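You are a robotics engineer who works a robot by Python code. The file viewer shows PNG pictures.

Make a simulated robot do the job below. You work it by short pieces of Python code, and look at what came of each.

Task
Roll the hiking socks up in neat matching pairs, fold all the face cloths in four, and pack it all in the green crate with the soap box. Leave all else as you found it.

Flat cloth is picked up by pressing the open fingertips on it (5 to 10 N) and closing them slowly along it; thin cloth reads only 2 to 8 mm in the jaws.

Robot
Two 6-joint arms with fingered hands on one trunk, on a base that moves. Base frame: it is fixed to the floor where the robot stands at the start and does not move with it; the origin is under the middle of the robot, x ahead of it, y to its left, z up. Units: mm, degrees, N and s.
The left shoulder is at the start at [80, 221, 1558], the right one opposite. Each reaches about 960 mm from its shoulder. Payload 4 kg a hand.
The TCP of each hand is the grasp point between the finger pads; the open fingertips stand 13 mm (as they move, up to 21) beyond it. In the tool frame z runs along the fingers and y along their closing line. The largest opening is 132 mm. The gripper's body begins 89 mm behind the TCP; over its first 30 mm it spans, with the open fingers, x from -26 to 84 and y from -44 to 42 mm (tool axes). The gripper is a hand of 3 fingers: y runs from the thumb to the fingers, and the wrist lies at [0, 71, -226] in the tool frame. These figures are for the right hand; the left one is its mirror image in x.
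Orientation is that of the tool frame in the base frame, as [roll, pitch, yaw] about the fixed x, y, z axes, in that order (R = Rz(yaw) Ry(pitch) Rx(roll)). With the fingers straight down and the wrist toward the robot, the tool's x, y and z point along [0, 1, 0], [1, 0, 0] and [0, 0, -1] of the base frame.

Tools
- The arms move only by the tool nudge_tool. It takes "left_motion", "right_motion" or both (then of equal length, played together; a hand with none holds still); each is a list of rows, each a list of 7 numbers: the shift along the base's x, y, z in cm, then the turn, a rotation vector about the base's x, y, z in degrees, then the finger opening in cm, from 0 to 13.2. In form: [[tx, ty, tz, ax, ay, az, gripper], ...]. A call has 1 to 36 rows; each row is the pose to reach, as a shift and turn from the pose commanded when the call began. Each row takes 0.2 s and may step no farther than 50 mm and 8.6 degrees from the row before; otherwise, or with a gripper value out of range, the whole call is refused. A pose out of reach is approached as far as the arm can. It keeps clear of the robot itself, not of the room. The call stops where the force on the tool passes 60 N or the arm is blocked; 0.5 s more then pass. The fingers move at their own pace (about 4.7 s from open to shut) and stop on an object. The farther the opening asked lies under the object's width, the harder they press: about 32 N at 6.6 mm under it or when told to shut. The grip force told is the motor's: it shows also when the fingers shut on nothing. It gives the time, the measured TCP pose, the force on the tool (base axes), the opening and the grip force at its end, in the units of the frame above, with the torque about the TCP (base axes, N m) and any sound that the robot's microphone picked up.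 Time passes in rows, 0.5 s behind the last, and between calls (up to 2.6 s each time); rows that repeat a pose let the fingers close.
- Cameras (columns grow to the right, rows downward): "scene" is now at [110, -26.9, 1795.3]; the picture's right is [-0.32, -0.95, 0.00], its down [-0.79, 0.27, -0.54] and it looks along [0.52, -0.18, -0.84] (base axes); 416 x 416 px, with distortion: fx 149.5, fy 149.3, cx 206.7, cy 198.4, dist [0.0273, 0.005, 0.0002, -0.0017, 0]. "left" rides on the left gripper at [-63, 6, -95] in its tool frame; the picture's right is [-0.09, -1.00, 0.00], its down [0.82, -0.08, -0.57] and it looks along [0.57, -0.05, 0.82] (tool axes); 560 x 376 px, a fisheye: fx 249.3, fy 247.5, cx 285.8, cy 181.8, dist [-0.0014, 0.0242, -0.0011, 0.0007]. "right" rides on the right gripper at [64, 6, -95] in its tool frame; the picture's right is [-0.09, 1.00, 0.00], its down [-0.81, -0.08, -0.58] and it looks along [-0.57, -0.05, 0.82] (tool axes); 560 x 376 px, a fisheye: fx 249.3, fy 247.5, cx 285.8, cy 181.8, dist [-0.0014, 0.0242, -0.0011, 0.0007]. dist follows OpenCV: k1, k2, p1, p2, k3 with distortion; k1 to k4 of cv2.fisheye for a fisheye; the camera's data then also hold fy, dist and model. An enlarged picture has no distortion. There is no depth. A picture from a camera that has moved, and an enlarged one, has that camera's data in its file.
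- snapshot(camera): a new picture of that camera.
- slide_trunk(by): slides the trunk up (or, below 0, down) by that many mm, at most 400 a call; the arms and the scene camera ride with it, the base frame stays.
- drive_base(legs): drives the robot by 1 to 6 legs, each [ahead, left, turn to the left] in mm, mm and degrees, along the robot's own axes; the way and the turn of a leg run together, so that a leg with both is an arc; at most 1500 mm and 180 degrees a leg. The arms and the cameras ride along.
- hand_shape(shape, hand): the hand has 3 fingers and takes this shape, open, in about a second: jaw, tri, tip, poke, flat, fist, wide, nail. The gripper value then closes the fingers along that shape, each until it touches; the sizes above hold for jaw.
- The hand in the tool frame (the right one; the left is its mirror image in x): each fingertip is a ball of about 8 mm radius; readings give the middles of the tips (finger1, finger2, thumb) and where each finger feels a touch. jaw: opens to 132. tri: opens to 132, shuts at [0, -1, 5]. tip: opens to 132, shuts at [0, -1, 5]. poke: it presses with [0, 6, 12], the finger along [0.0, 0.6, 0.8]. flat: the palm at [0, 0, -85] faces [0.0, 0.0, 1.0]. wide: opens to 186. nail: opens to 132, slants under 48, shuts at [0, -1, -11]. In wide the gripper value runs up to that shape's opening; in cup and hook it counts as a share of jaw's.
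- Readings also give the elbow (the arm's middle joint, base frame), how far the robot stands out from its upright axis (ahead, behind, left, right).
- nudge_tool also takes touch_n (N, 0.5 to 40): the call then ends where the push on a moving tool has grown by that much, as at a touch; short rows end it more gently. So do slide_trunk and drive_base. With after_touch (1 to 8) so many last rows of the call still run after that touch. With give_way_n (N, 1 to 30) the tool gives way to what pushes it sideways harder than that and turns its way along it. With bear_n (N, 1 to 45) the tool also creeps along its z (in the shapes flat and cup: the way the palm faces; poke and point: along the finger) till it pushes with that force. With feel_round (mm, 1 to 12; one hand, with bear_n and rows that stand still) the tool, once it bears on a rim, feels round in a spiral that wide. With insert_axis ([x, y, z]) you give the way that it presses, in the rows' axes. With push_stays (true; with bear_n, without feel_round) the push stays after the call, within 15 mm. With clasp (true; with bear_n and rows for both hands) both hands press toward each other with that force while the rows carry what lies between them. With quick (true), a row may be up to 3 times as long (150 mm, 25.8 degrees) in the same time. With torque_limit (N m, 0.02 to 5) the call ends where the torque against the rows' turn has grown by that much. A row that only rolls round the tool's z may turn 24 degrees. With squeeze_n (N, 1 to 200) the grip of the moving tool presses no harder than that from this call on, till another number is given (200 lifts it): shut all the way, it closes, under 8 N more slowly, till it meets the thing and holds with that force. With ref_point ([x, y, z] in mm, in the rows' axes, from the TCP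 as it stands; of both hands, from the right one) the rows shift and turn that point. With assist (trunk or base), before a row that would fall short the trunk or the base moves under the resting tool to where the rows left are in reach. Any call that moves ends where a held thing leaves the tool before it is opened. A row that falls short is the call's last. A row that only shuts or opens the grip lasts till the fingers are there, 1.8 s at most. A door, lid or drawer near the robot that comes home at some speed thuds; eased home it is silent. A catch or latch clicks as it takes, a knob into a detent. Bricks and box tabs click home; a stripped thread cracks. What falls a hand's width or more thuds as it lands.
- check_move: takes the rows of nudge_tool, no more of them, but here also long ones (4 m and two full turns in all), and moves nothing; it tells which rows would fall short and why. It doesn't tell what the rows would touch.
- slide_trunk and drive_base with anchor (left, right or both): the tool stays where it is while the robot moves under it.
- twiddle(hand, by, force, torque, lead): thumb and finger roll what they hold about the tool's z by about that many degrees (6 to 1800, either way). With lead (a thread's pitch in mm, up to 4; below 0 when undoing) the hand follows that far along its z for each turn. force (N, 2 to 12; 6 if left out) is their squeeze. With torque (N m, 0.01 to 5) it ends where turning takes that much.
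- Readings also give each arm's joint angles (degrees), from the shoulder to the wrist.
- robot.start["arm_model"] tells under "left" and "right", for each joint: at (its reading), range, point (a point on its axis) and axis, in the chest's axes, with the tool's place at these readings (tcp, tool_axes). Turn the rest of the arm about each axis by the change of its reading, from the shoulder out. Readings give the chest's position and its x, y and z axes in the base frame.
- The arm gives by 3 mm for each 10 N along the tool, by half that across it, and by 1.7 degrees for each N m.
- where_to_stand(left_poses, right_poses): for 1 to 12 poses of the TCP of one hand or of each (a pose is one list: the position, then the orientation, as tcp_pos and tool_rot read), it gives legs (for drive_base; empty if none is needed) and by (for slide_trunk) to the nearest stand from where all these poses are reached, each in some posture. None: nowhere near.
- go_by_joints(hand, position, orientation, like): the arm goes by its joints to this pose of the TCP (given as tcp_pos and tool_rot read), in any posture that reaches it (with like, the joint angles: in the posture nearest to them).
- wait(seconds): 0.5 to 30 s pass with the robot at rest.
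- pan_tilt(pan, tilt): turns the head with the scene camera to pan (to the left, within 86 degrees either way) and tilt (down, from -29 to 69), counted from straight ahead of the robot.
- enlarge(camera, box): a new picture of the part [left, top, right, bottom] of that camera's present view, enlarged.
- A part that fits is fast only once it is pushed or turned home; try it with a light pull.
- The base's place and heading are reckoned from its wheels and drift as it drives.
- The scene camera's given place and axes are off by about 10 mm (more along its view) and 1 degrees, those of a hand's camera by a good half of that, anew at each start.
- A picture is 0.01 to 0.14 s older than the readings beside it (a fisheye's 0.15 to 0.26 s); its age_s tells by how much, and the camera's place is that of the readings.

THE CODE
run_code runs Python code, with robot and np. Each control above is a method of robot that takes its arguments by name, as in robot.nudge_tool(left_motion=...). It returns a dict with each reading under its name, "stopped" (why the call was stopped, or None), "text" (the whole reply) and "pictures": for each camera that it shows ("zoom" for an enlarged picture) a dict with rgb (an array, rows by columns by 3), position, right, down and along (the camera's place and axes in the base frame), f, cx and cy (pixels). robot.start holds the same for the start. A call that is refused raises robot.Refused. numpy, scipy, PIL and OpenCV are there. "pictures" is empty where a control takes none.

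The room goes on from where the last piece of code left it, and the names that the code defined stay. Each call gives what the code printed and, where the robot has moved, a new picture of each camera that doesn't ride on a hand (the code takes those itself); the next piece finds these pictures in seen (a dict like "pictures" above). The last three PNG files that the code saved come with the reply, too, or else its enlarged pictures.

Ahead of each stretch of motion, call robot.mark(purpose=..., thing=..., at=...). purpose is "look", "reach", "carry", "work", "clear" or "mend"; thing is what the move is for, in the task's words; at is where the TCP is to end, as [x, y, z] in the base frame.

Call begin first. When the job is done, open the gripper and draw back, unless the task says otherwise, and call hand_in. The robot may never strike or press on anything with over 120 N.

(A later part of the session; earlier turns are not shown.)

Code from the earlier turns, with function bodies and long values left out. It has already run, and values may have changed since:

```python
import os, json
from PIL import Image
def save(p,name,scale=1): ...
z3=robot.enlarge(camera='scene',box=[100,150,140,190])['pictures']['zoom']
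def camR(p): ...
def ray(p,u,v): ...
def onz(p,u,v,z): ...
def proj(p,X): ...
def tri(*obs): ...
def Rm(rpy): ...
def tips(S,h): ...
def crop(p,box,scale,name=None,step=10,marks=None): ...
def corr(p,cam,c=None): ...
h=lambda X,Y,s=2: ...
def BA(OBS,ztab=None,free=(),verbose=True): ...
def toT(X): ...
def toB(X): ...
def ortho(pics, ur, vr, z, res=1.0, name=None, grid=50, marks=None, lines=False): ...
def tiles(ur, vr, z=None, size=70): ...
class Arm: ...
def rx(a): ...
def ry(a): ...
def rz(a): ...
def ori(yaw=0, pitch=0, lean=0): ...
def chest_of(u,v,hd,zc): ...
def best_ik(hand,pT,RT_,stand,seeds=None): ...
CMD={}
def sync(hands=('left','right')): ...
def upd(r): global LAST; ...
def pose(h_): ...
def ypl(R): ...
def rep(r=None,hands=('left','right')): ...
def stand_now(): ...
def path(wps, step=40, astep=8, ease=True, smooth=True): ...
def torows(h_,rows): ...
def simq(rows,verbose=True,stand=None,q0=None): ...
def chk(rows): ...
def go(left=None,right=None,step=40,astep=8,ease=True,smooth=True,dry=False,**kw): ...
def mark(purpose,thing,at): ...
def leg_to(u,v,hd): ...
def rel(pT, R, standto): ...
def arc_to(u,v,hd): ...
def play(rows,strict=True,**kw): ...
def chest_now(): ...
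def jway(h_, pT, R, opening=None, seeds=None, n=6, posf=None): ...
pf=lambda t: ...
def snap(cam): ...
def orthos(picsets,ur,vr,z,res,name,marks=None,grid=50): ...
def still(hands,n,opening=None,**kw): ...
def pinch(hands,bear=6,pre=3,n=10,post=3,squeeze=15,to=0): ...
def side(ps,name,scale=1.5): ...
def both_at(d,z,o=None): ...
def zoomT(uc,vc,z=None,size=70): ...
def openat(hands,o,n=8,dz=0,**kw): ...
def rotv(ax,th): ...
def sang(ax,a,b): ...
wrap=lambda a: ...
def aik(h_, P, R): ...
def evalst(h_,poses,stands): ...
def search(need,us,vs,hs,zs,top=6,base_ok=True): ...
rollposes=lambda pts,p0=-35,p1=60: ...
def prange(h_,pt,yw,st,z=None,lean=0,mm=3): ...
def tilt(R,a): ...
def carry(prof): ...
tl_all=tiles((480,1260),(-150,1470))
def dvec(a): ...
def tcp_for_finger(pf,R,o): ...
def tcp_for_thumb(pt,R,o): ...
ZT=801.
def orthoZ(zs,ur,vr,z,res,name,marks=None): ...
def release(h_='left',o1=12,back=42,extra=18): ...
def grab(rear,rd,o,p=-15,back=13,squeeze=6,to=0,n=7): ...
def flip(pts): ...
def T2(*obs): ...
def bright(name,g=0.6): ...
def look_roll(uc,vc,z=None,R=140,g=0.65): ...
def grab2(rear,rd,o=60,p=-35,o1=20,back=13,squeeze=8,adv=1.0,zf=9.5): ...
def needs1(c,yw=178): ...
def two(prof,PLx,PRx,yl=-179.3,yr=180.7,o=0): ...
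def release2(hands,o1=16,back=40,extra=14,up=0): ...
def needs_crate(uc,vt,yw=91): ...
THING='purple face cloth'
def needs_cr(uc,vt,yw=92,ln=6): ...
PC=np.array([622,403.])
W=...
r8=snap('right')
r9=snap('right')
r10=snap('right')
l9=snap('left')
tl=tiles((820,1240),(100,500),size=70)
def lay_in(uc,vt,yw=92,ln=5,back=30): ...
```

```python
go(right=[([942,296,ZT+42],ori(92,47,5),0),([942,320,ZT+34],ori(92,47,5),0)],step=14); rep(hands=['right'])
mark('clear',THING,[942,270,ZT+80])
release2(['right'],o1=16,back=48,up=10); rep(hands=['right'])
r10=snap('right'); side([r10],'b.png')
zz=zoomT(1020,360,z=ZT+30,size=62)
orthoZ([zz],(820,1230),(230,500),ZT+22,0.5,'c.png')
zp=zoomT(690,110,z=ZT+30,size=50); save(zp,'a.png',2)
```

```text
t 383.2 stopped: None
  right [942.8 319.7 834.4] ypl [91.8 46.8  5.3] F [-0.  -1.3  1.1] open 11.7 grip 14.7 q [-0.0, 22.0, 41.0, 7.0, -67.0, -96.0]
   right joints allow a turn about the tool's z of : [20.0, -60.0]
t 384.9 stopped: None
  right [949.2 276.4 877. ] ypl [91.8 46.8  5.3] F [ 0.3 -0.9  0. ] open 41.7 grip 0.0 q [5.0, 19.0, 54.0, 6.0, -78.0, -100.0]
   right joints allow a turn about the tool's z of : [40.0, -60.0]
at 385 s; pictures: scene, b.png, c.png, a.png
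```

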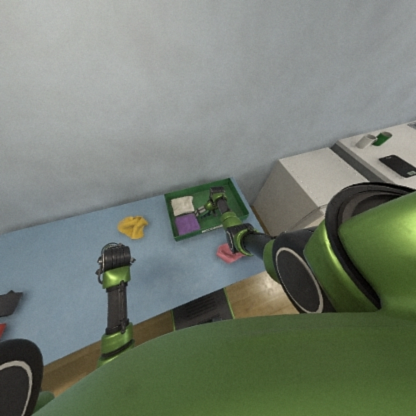

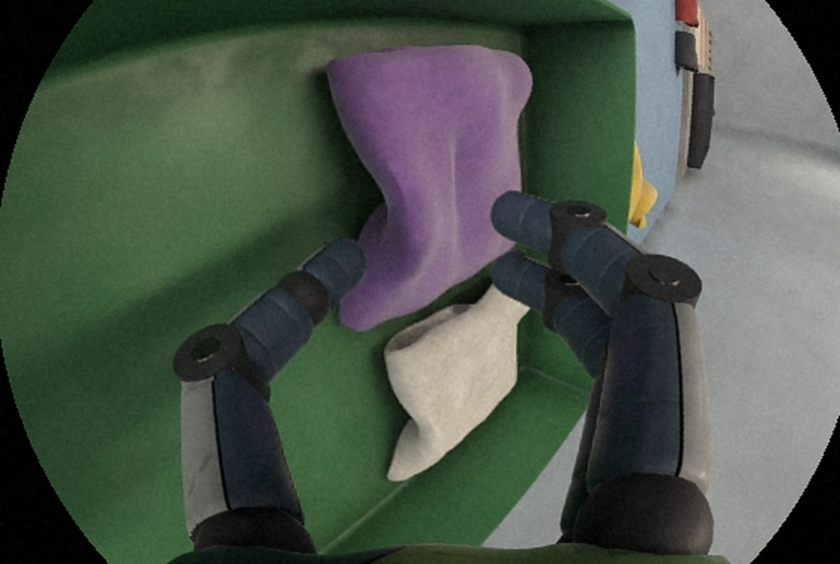

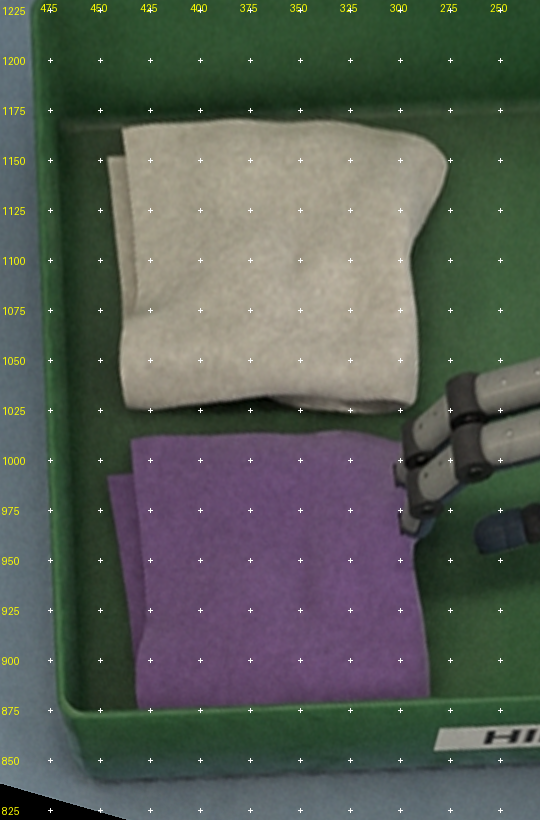

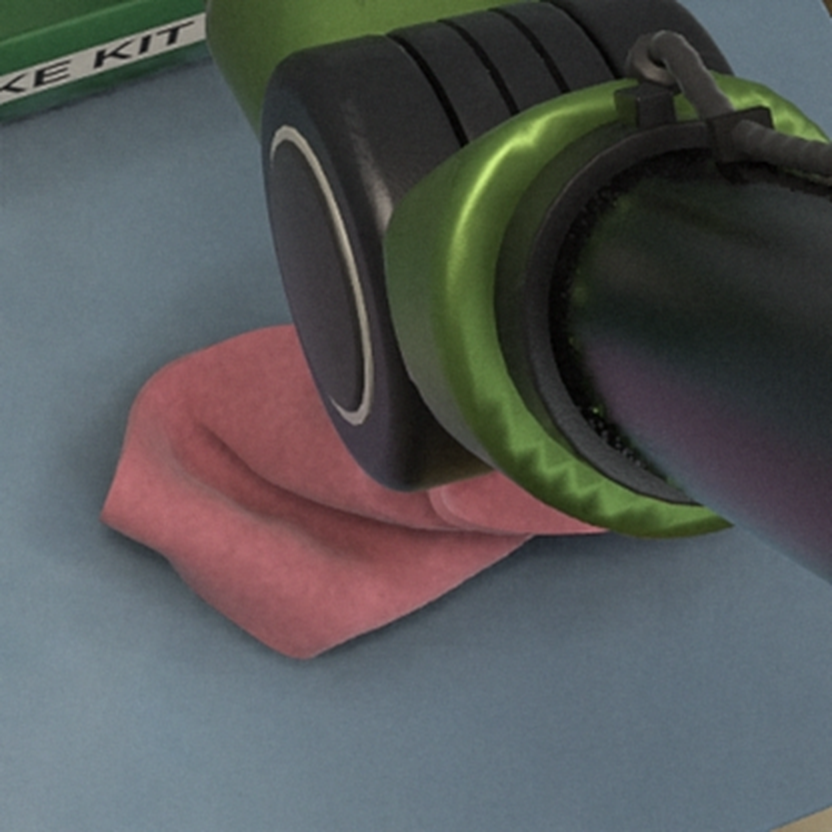

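```python
zy=zoomT(1040,705,z=ZT+25,size=38); save(zy,'a.png',2)
def zoomH(cam,X,size=120):
    s_=snap(cam); uv=proj(corr(s_,cam),toB(X))[0]
    x=int(np.clip(uv[0]-size/2,0,560-size)); y=int(np.clip(uv[1]-size/2,0,376-size))
    return robot.enlarge(camera=cam,box=[x,y,x+size,y+size])['pictures']['zoom']
zyl=zoomH('left',[1040,705,ZT+25],130); save(zyl,'b.png',1.5)
o1=ortho([corr(z3,'scene')],(900,1200),(560,860),ZT+20,0.5)
ims=[]
for ps in ([corr(z3,'scene')],tl_all,[corr(zy,'scene')]):
    ortho(ps,(900,1200),(560,860),ZT+20,0.5,'_t.png',grid=50); ims.append(np.array(Image.open('_t.png')))
os.remove('_t.png'); Image.fromarray(np.hstack(ims)).save('c.png')
```

```text
at 385 s; pictures: a.png, b.png, c.png
```

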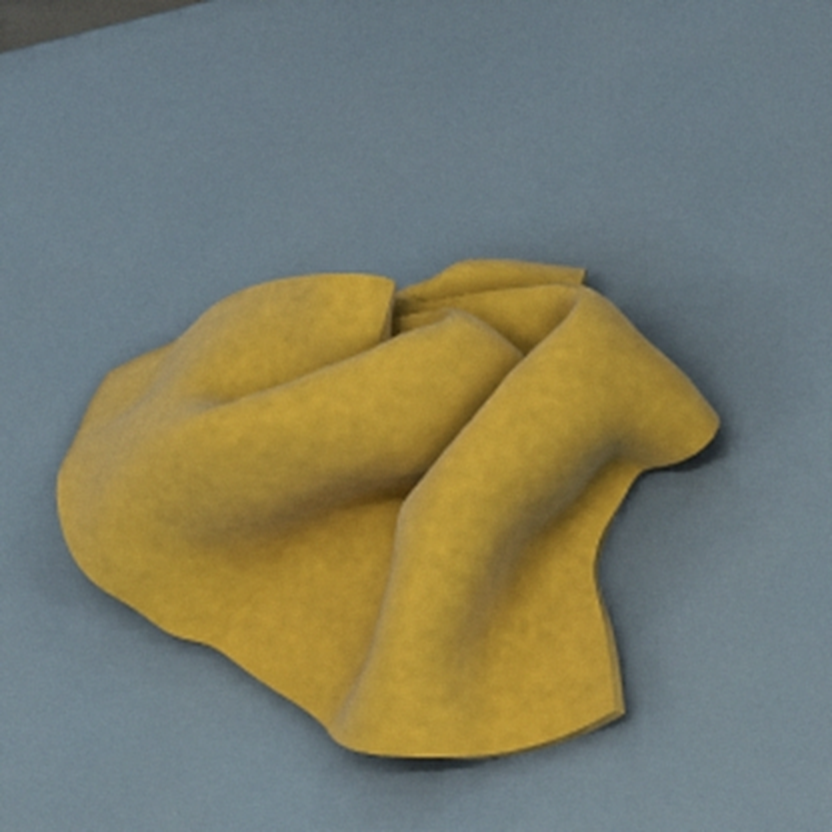

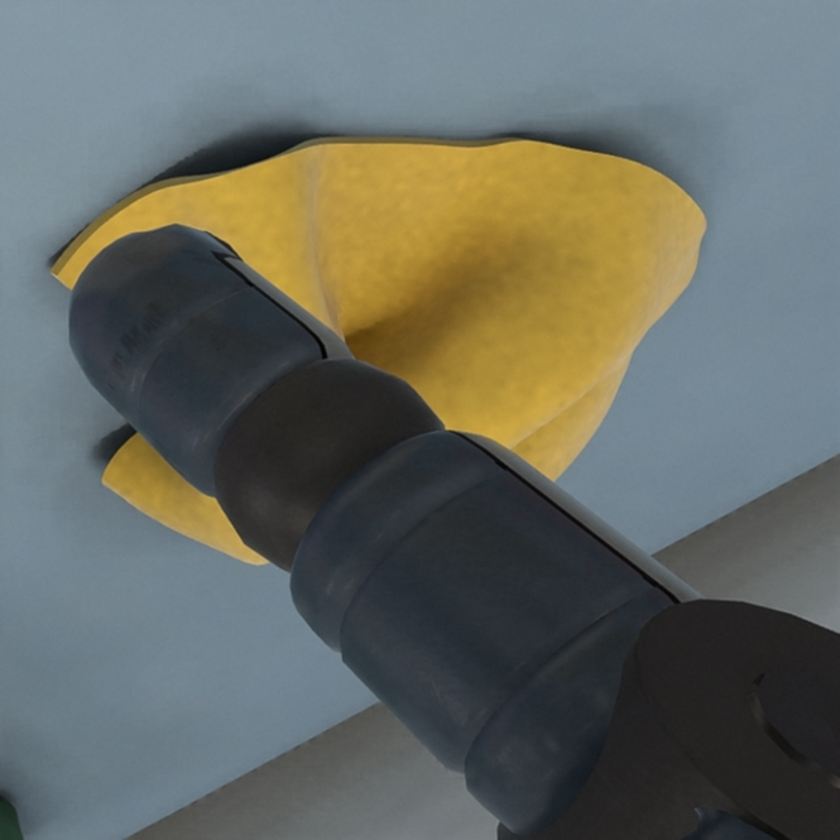

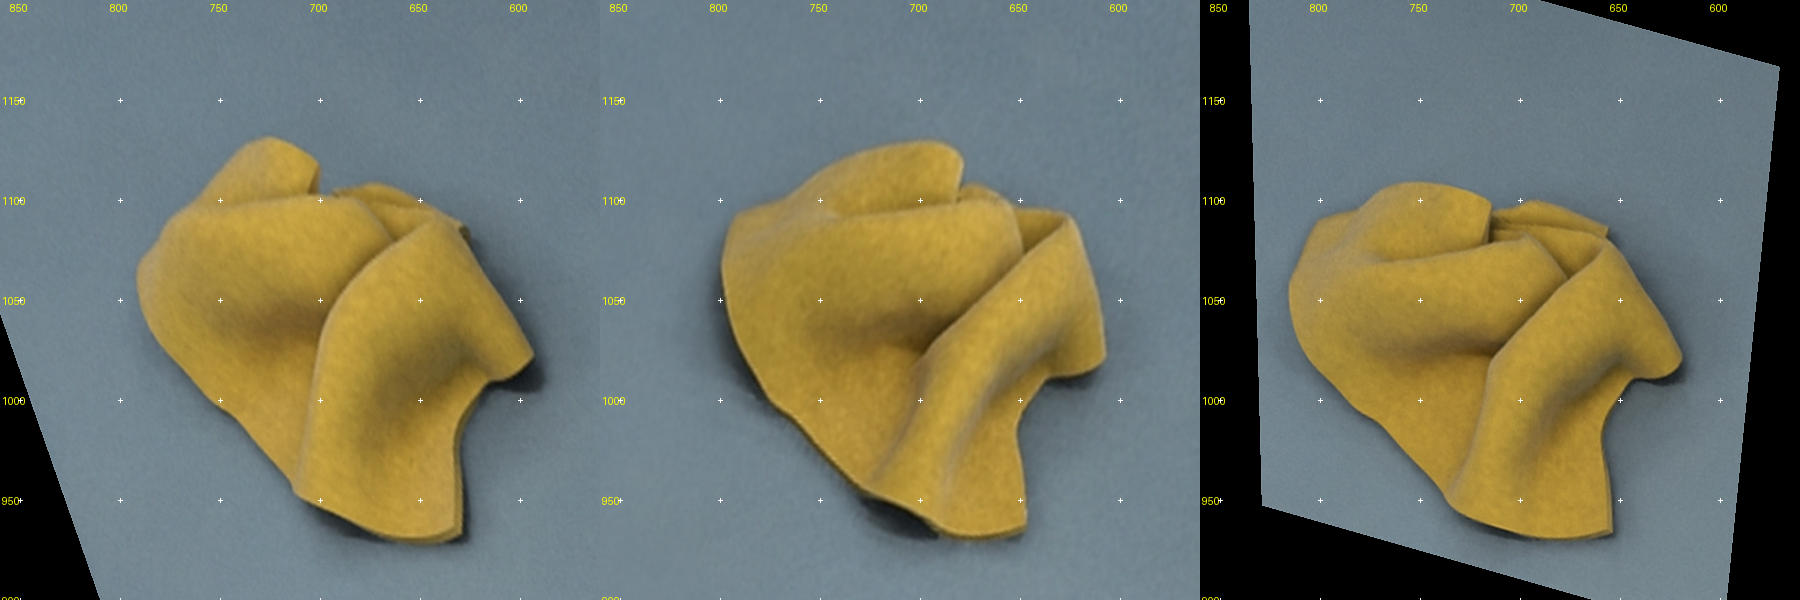

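```python
THING='yellow face cloth'
mark('reach',THING,[965,680,ZT+70])
W=dict(left=[([880,680,ZT+160],ori(-143,-3),36),([958,676,ZT+80],ori(-150,0),36)],right=[([925,255,ZT+170],ori(110,32),40),([790,150,ZT+215],ori(140,0),40)])
rows=go(**W,dry=True); play(rows); rep()
l9=snap('left'); r9=snap('right'); side([l9,r9],'a.png')
zyl=zoomH('left',[965,680,ZT+5],150); save(zyl,'b.png',1.5)
orthos([[corr(l9,'left')]],(880,1120),(580,840),ZT+3,0.35,'c.png',marks=[pose('left')[0]],grid=25)
```

```text
left 10 margins [23, 30, 36, 34, 34, 34, 33, 33, 32, 31] end q [  -0.    6.   75.  -24.  -48. -141.] max dq 7
right 10 margins [34, 28, 24, 21, 21, 23, 26, 30, 24, 22] end q [   0.  -21.  125.  -26.  -73. -138.] max dq 11
every row is in reach
left fingertips at the last pose, as now bent (base frame): [[1082.0, 374.0, 875.0], [1087.0, 350.0, 875.0], [1144.0, 376.0, 877.0]]
right fingertips at the last pose, as now bent (base frame): [[774.0, -69.0, 1010.0], [794.0, -56.0, 1010.0], [817.0, -111.0, 1011.0]]
t 388.3 stopped: None
  left [958.4 676.5 881.2] ypl [-149.7   -0.2    0. ] F [ 0.2 -0.4  0.5] open 36.3 grip 0.1 q [-0.0, 6.0, 77.0, -24.0, -48.0, -140.0]
  right [ 790.8  150.  1015.4] ypl [140.1  -0.1   0.2] F [ 0.9  0.2 -0.6] open 40.8 grip 0.1 q [-0.0, -22.0, 126.0, -27.0, -73.0, -138.0]
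   left joints allow a turn about the tool's z of : [20.0, -330.0]
   right joints allow a turn about the tool's z of : [60.0, -20.0]
at 388 s; pictures: scene, a.png, b.png, c.png
```

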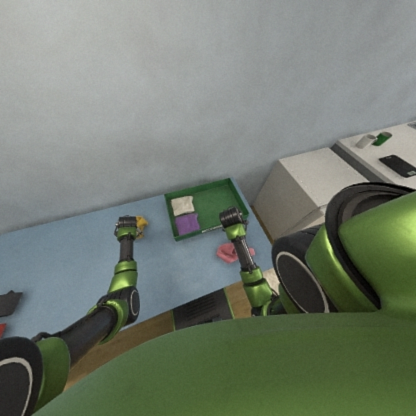

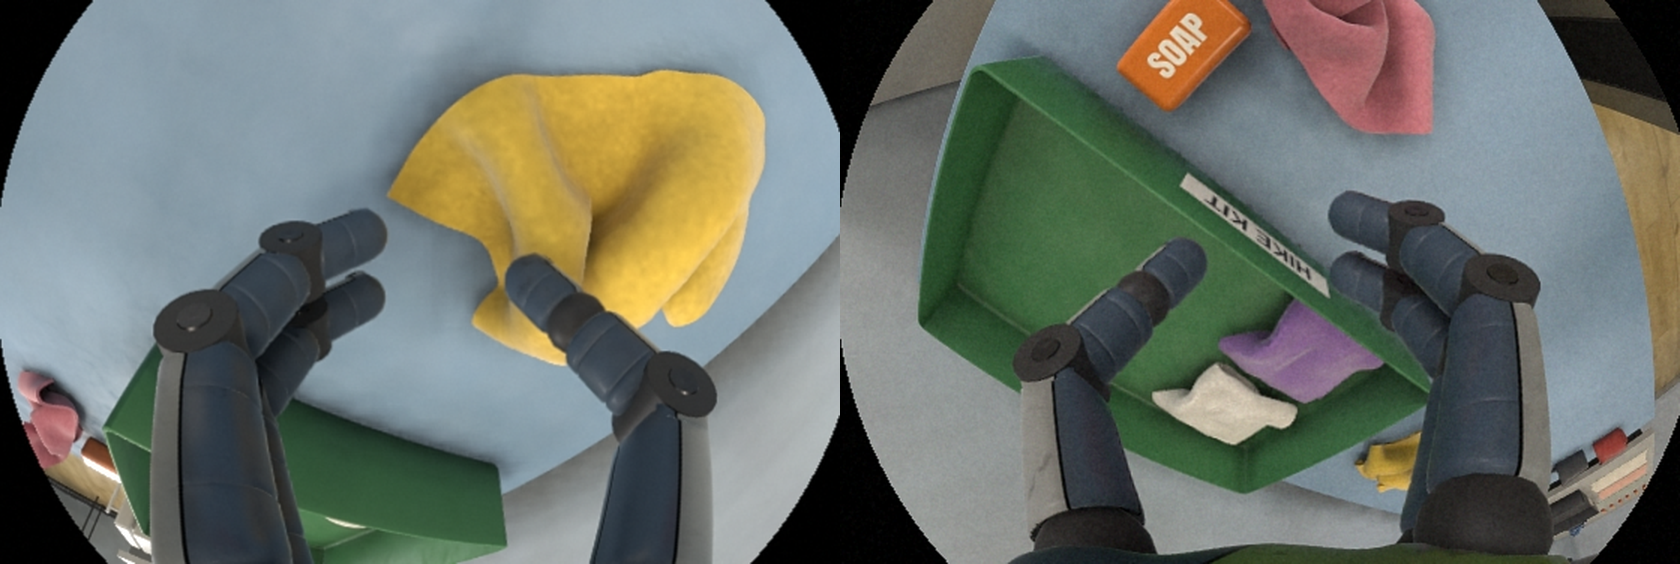

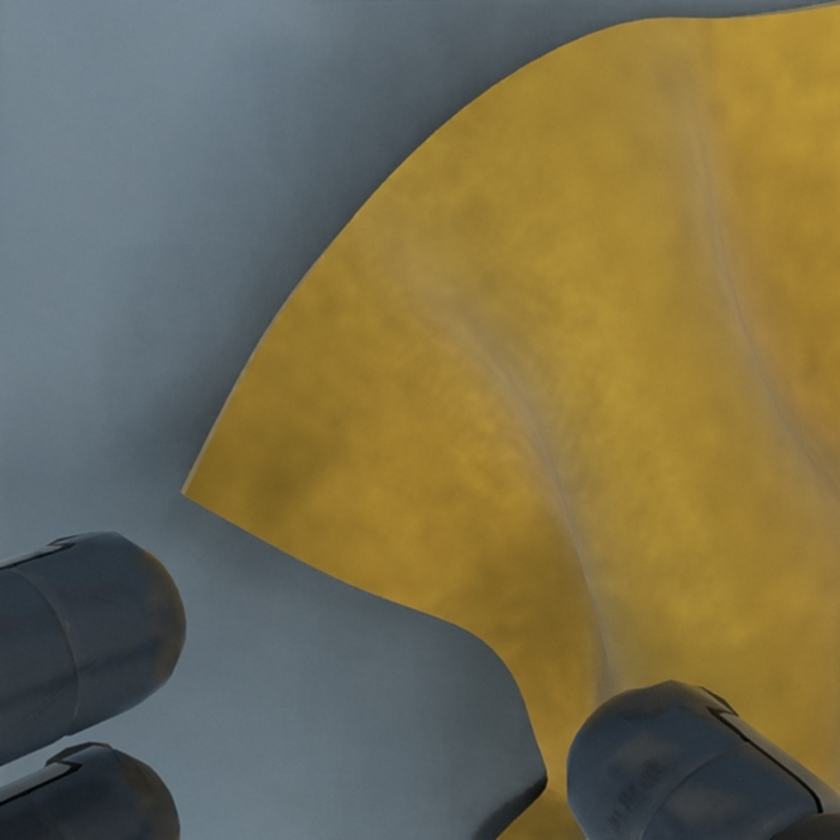

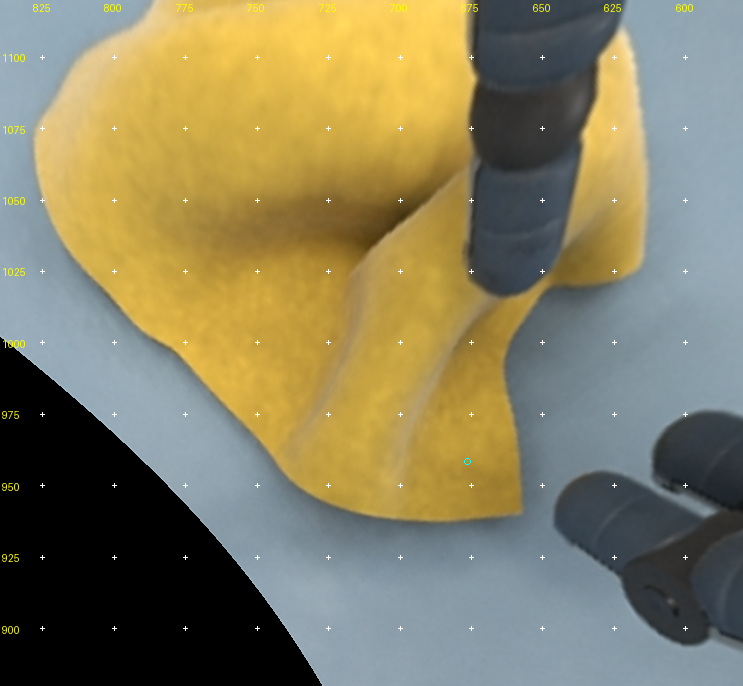

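```python
PC=np.array([969.5,683.])
mark('work',THING,np.r_[PC,ZT+14])
go(left=[(np.r_[PC,ZT+17],ori(-145),33)],step=22); rep(hands=['left'])
pinch(['left'],bear=6,pre=3,n=6,post=1,squeeze=15); rep(hands=['left'])
l9=snap('left'); side([l9],'a.png'); CMD['left'][2]=0
st=stand_now()
for pp in (0,-20,-40,-55):
    print(pp,np.round(evalst('left',[([970,690,ZT+z_],ori(-150,pp)) for z_ in (100,200,300,400,450)],[st])[1][:,0]))
dr=[([900,600,ZT+440],ori(-170,-45)),([880,620,ZT+380],ori(-175,-45)),([720,760,ZT+200],ori(-175,-45)),([580,880,ZT+40],ori(-175,-35))]
search({'left':dr},range(150,400,20),range(560,900,20),[0,1.5,-10],[1560],top=5)
```

```text
t 390.2 stopped: None
  left [969.7 683.1 818.2] ypl [-144.8    0.1   -0.1] F [-0.5 -0.7  1.8] open 32.4 grip 0.1 q [0.0, 13.0, 56.0, -34.0, -39.0, -126.0]
   left joints allow a turn about the tool's z of : [20.0, -70.0]
t 393.8 stopped: None
  left [970.2 683.1 814.5] ypl [-144.8    0.1   -0.1] F [-0.7 -0.6  4.7] open 4.5 grip 15.0 q [0.0, 13.0, 55.0, -35.0, -38.0, -125.0]
   left_mean force : [-0.42, -0.54, 4.56]
   right_mean force : [0.71, -0.12, -0.57]
   left joints allow a turn about the tool's z of : [20.0, -60.0]
0 [28. 21. 16. 11.  9.]
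-20 [31. 37. 25. 16. 12.]
-40 [33. 33. 33. 20. 15.]
-55 [34. 39. 36. 24. 18.]
[ 210.  820.  -10. 1560.] 44.8
[ 230.   780.     1.5 1560. ] 44.1
[ 190.  800.  -10. 1560.] 43.9
[ 210.   760.     1.5 1560. ] 43.6
[ 230.  780.    0. 1560.] 43.5
at 394 s; pictures: scene, a.png
```

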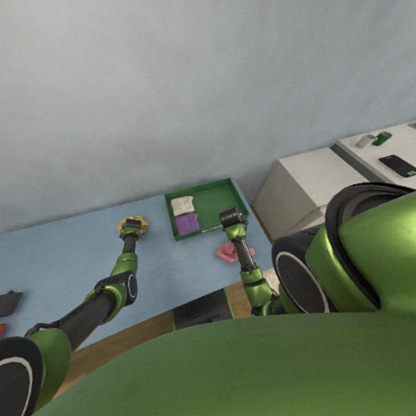

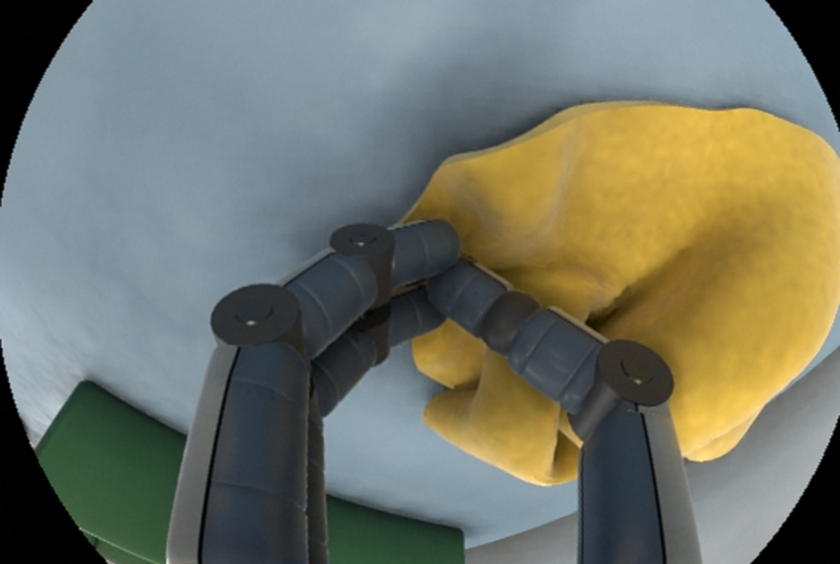

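```python
go(left=[([970,683,ZT+40],ori(-145,-2),0),([968,683,ZT+85],ori(-146,-6),0)],step=15); rep(hands=['left'])
l9=snap('left'); side([l9],'a.png')
```

```text
t 395.4 stopped: stopped in row 6 (left hand): the held thing left the tool; the commanded pose is now the measured one
  left [967.4 683.3 880.6] ypl [-146.3   -6.    -0.1] F [ 0.3 -1.4 -0.1] open 0.0 grip 14.8 q [-1.0, 5.0, 76.0, -34.0, -45.0, -130.0]
  right [ 790.   149.3 1015. ] ypl [140.1  -0.1   0.2] F [ 0.8 -0.2 -0.3] open 40.8 grip 0.1 q [-0.0, -22.0, 126.0, -27.0, -73.0, -138.0]
   left joints allow a turn about the tool's z of : [20.0, -320.0]
   stopped in row 6 (left hand) : the held thing left the tool; the commanded pose is now the measured one
Traceback (most recent call last):
  File "code110", line 1, in <module>
    go(left=[([970,683,ZT+40],ori(-145,-2),0),([968,683,ZT+85],ori(-146,-6),0)],step=15); rep(hands=['left'])
    ~~^^^^^^^^^^^^^^^^^^^^^^^^^^^^^^^^^^^^^^^^^^^^^^^^^^^^^^^^^^^^^^^^^^^^^^^^^^^^^^^^^^
  File "code11", line 93, in go
    return play(rows,**kw)
  File "code14", line 17, in play
    rep(r); raise RuntimeError('ended early')
            ^^^^^^^^^^^^^^^^^^^^^^^^^^^^^^^^^
RuntimeError: ended early
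at 395 s; pictures: scene
```

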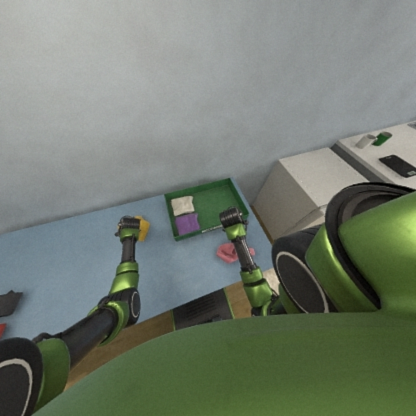

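```python
l9=snap('left'); side([l9],'a.png')
orthos([[corr(l9,'left')]],(860,1140),(560,860),ZT+3,0.4,'c.png',marks=[pose('left')[0]],grid=25)
```

```text
at 395 s; pictures: a.png, c.png
```

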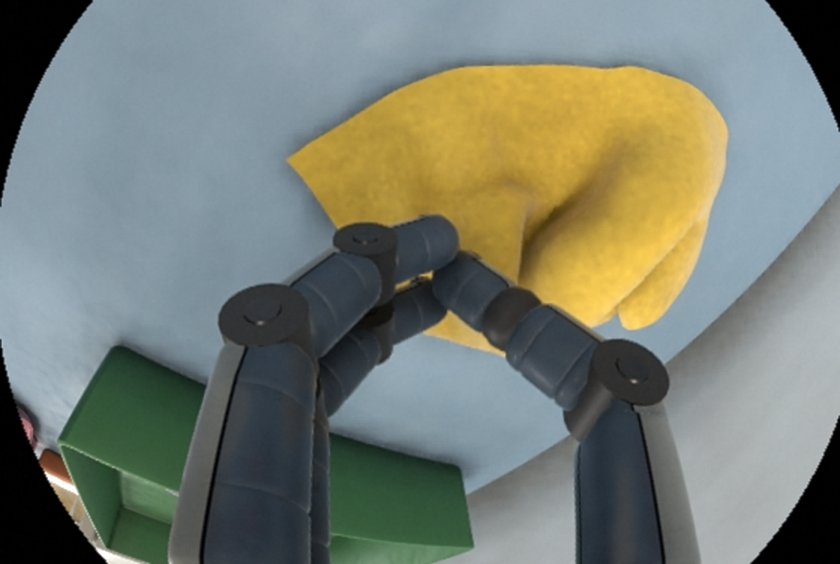

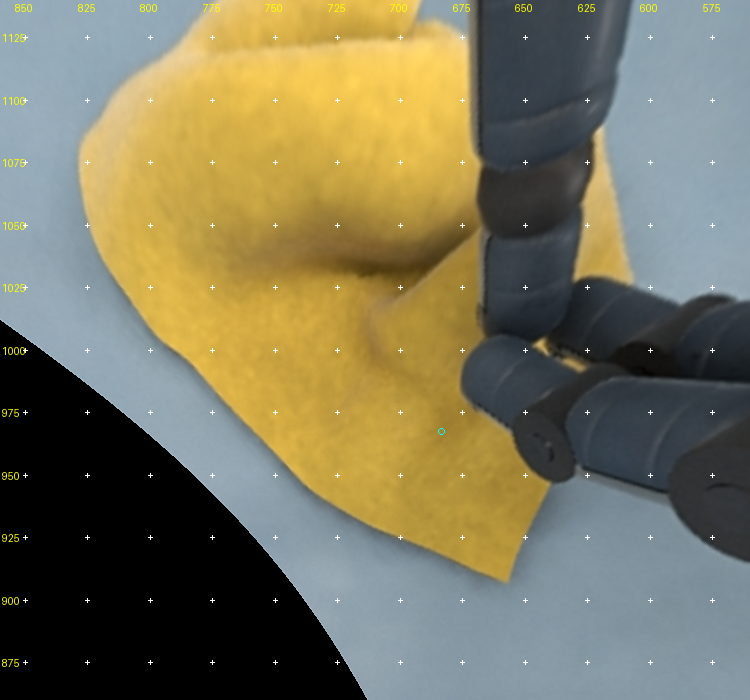

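```python
PC=np.array([908,657.])+dvec(22)[:2]*50
mark('mend',THING,np.r_[PC,ZT+14])
go(left=[(np.r_[PC,ZT+60],ori(-154),50),(np.r_[PC,ZT+42],ori(-158),50),(np.r_[PC,ZT+17],ori(-158),50)],step=8); rep(hands=['left'])
l8=snap('left')
pinch(['left'],bear=7,pre=3,n=9,post=1,squeeze=15); rep(hands=['left'])
l9=snap('left'); side([l8,l9],'a.png'); CMD['left'][2]=0
```

```text
t 398.1 stopped: None
  left [954.6 675.7 818.3] ypl [-157.7   -0.1    0. ] F [ 0.4 -1.   0.5] open 50.1 grip 0.1 q [1.0, 8.0, 62.0, -23.0, -34.0, -146.0]
   left joints allow a turn about the tool's z of : [10.0, -100.0]
t 403.2 stopped: None
  left [955.5 675.4 814.4] ypl [-157.7   -0.3    0.1] F [-0.4 -1.4  7.3] open 9.6 grip 15.4 q [1.0, 9.0, 60.0, -23.0, -33.0, -145.0]
   left_mean force : [-0.38, -0.35, 5.98]
   right_mean force : [0.64, -0.44, -0.59]
   left joints allow a turn about the tool's z of : [10.0, -90.0]
at 403 s; pictures: scene, a.png
```

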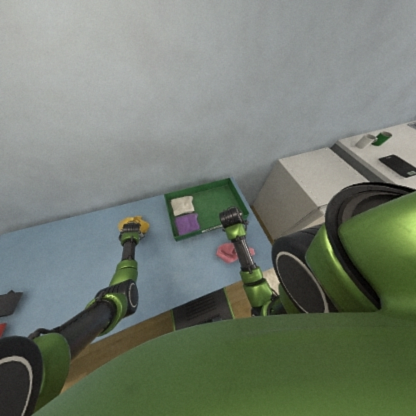

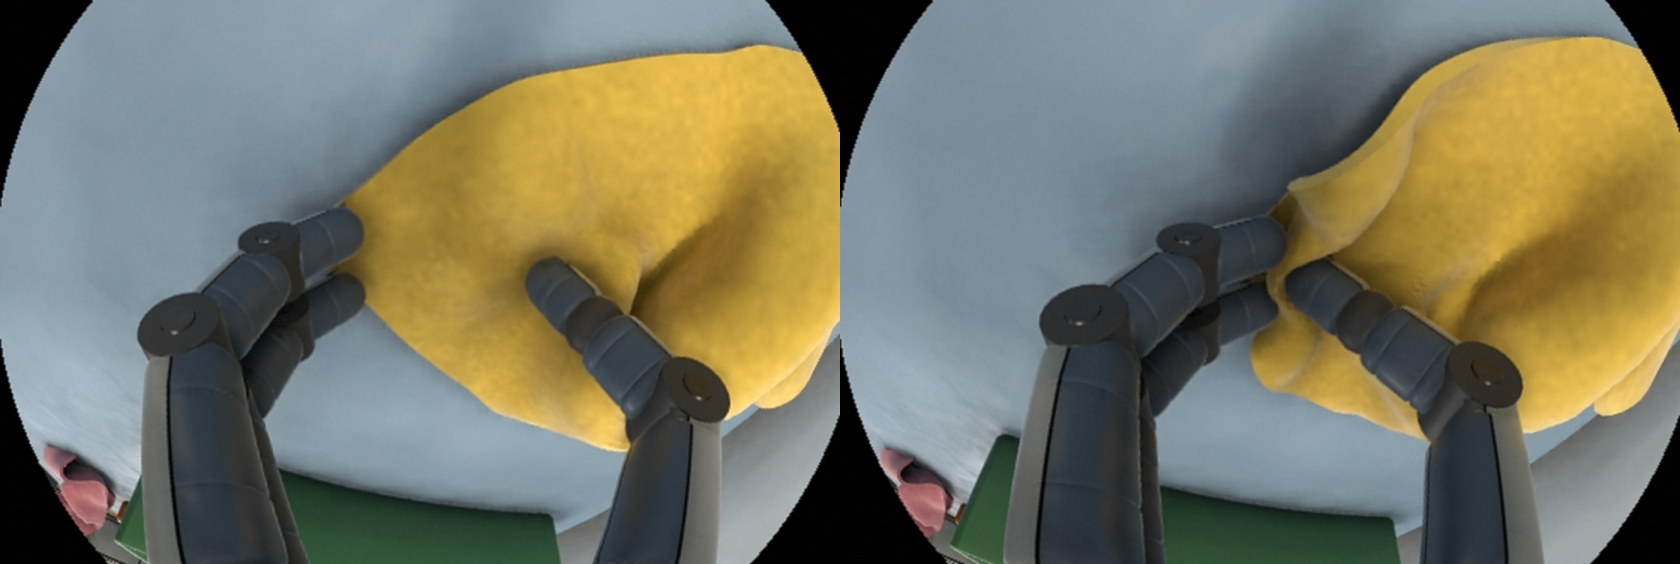

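```python
mark('work',THING,[960,640,ZT+400])
go(left=[(np.r_[PC,ZT+50],ori(-158,-2),0),([965,670,ZT+200],ori(-160,-20),0),([965,640,ZT+400],ori(-162,-40),0)],step=30); rep(hands=['left'])
l9=snap('left'); r9=snap('right'); side([l9,r9],'a.png')
zz=zoomT(975,640,z=ZT+220,size=100); save(zz,'b.png',2)
```

```text
t 406.7 stopped: None
  left [ 964.5  640.  1198. ] ypl [-162.3  -39.8   -0.4] F [ 0.7 -1.  -1.1] open 7.8 grip 15.4 q [-12.0, -9.0, 130.0, -38.0, -49.0, -148.0]
   left joints allow a turn about the tool's z of : [10.0, -100.0]
at 409 s; pictures: scene, a.png, b.png
```

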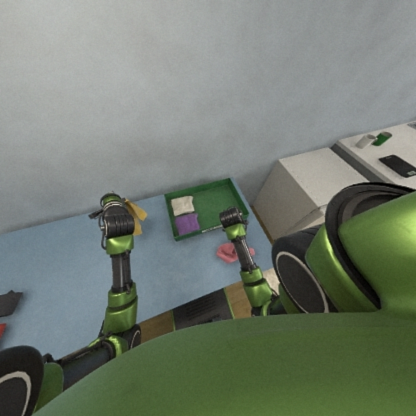

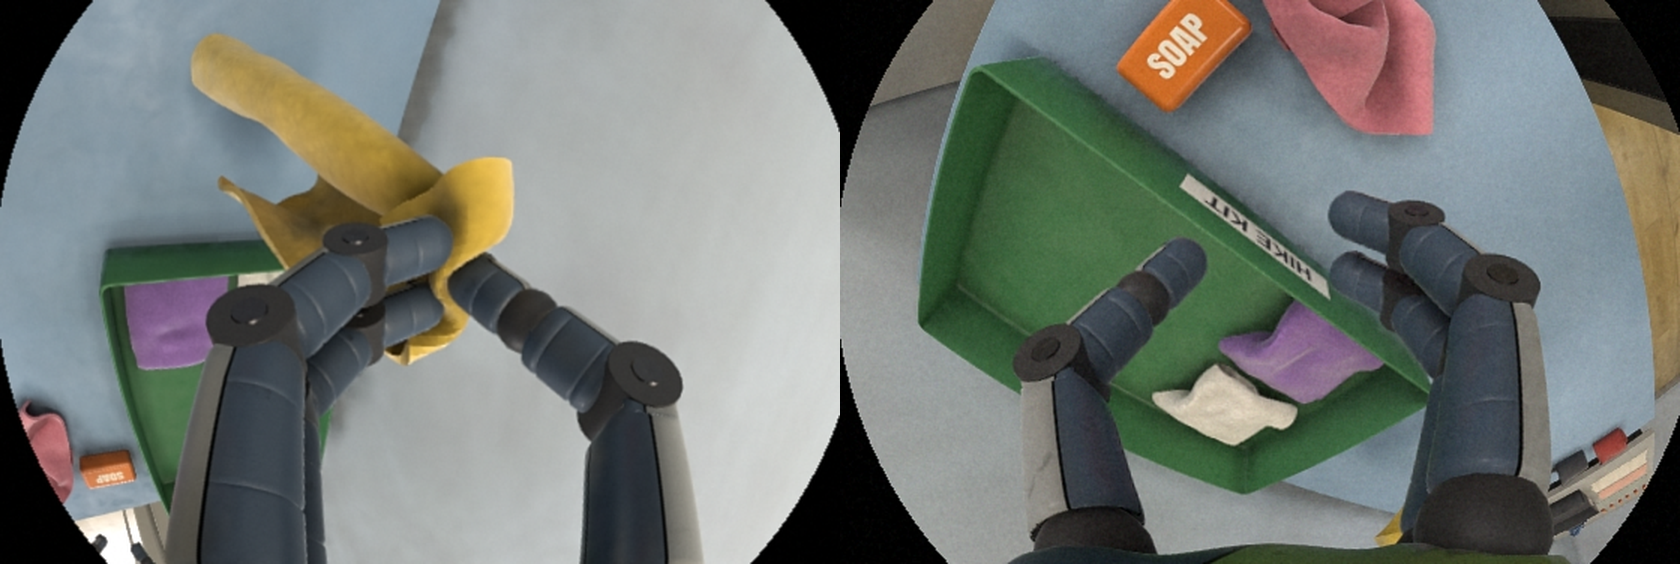

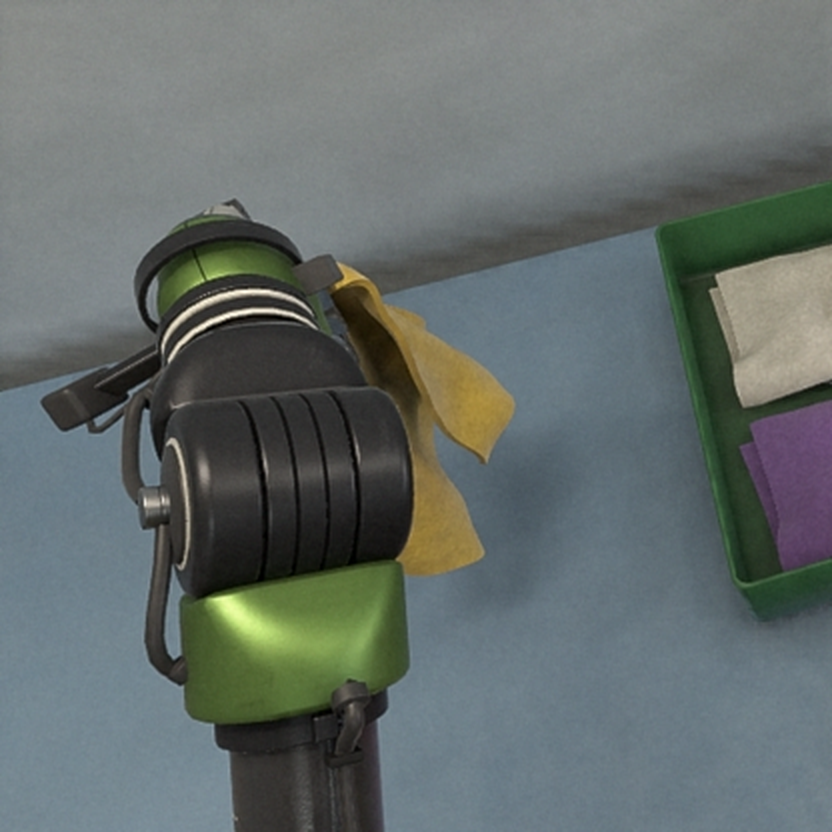

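```python
print(np.round(evalst('left',[pose('left')],[(250,650,1.5,1560),(330,530,1.5,1560)])[1]))
upd(robot.drive_base(legs=[arc_to(250,650,1.5)],anchor='left')); sync(); CMD['left'][2]=0; rep(); print(stand_now())
l9=snap('left'); r9=snap('right'); side([l9,r9],'a.png')
zz=zoomT(965,640,z=ZT+220,size=80); save(zz,'b.png',2)
```

```text
[[51. 37.]]
t 418.8 stopped: None
  left [ 962.8  633.6 1197.7] ypl [-162.4  -39.8   -0.4] F [ 1.2 -0.7 -0.8] open 7.8 grip 15.2 q [-35.0, 27.0, 84.0, -64.0, -59.0, -122.0]
  right [ 625.5  385.9 1014.8] ypl [140.   -0.    0.2] F [ 0.8 -0.3 -0.2] open 40.8 grip 0.1 q [-0.0, -22.0, 126.0, -27.0, -73.0, -138.0]
(np.float64(246.85572050407777), np.float64(644.1797367617305), np.float64(1.572717489674428), 1560.1)
at 420 s; pictures: scene, a.png, b.png
```

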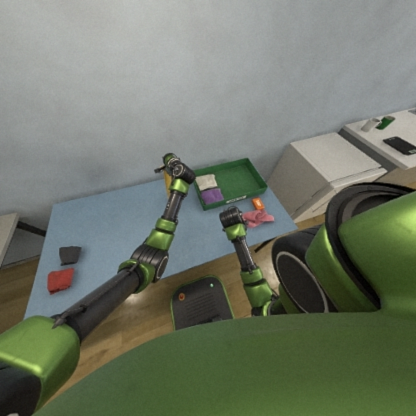

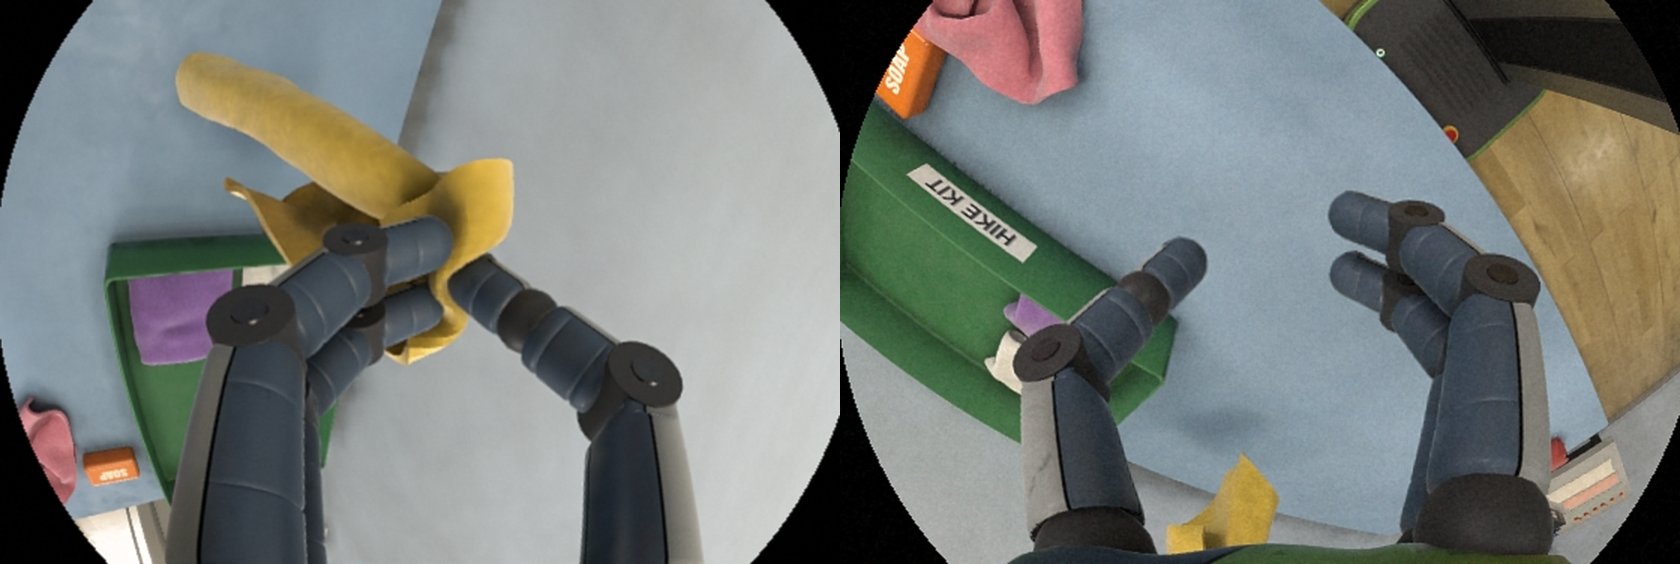

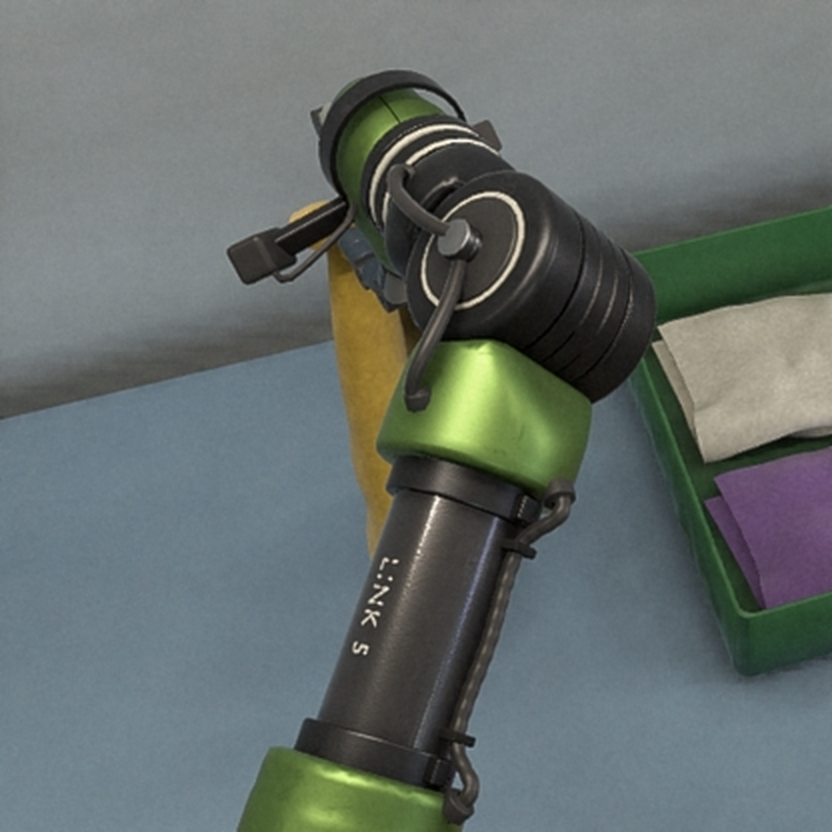

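```python
import inspect
print(stand_now()); rep()
```

```text
(np.float64(246.85572050407777), np.float64(644.1797367617305), np.float64(1.572717489674428), 1560.1)
t 418.8 stopped: None
  left [ 962.8  633.6 1197.7] ypl [-162.4  -39.8   -0.4] F [ 1.2 -0.7 -0.8] open 7.8 grip 15.2 q [-35.0, 27.0, 84.0, -64.0, -59.0, -122.0]
  right [ 625.5  385.9 1014.8] ypl [140.   -0.    0.2] F [ 0.8 -0.3 -0.2] open 40.8 grip 0.1 q [-0.0, -22.0, 126.0, -27.0, -73.0, -138.0]
at 420 s; pictures: none, as the robot has not moved
```

```python
sc=snap('scene'); save(sc,'a.png',2.4)
T=tiles((480,1250),(-100,1450),size=110)
ortho(T,(480,1250),(-100,1450),ZT,res=1.3,name='b.png',grid=100)
side([snap('left'),snap('right')],'c.png',1.4)
```

```text
at 420 s; pictures: a.png, b.png, c.png
```

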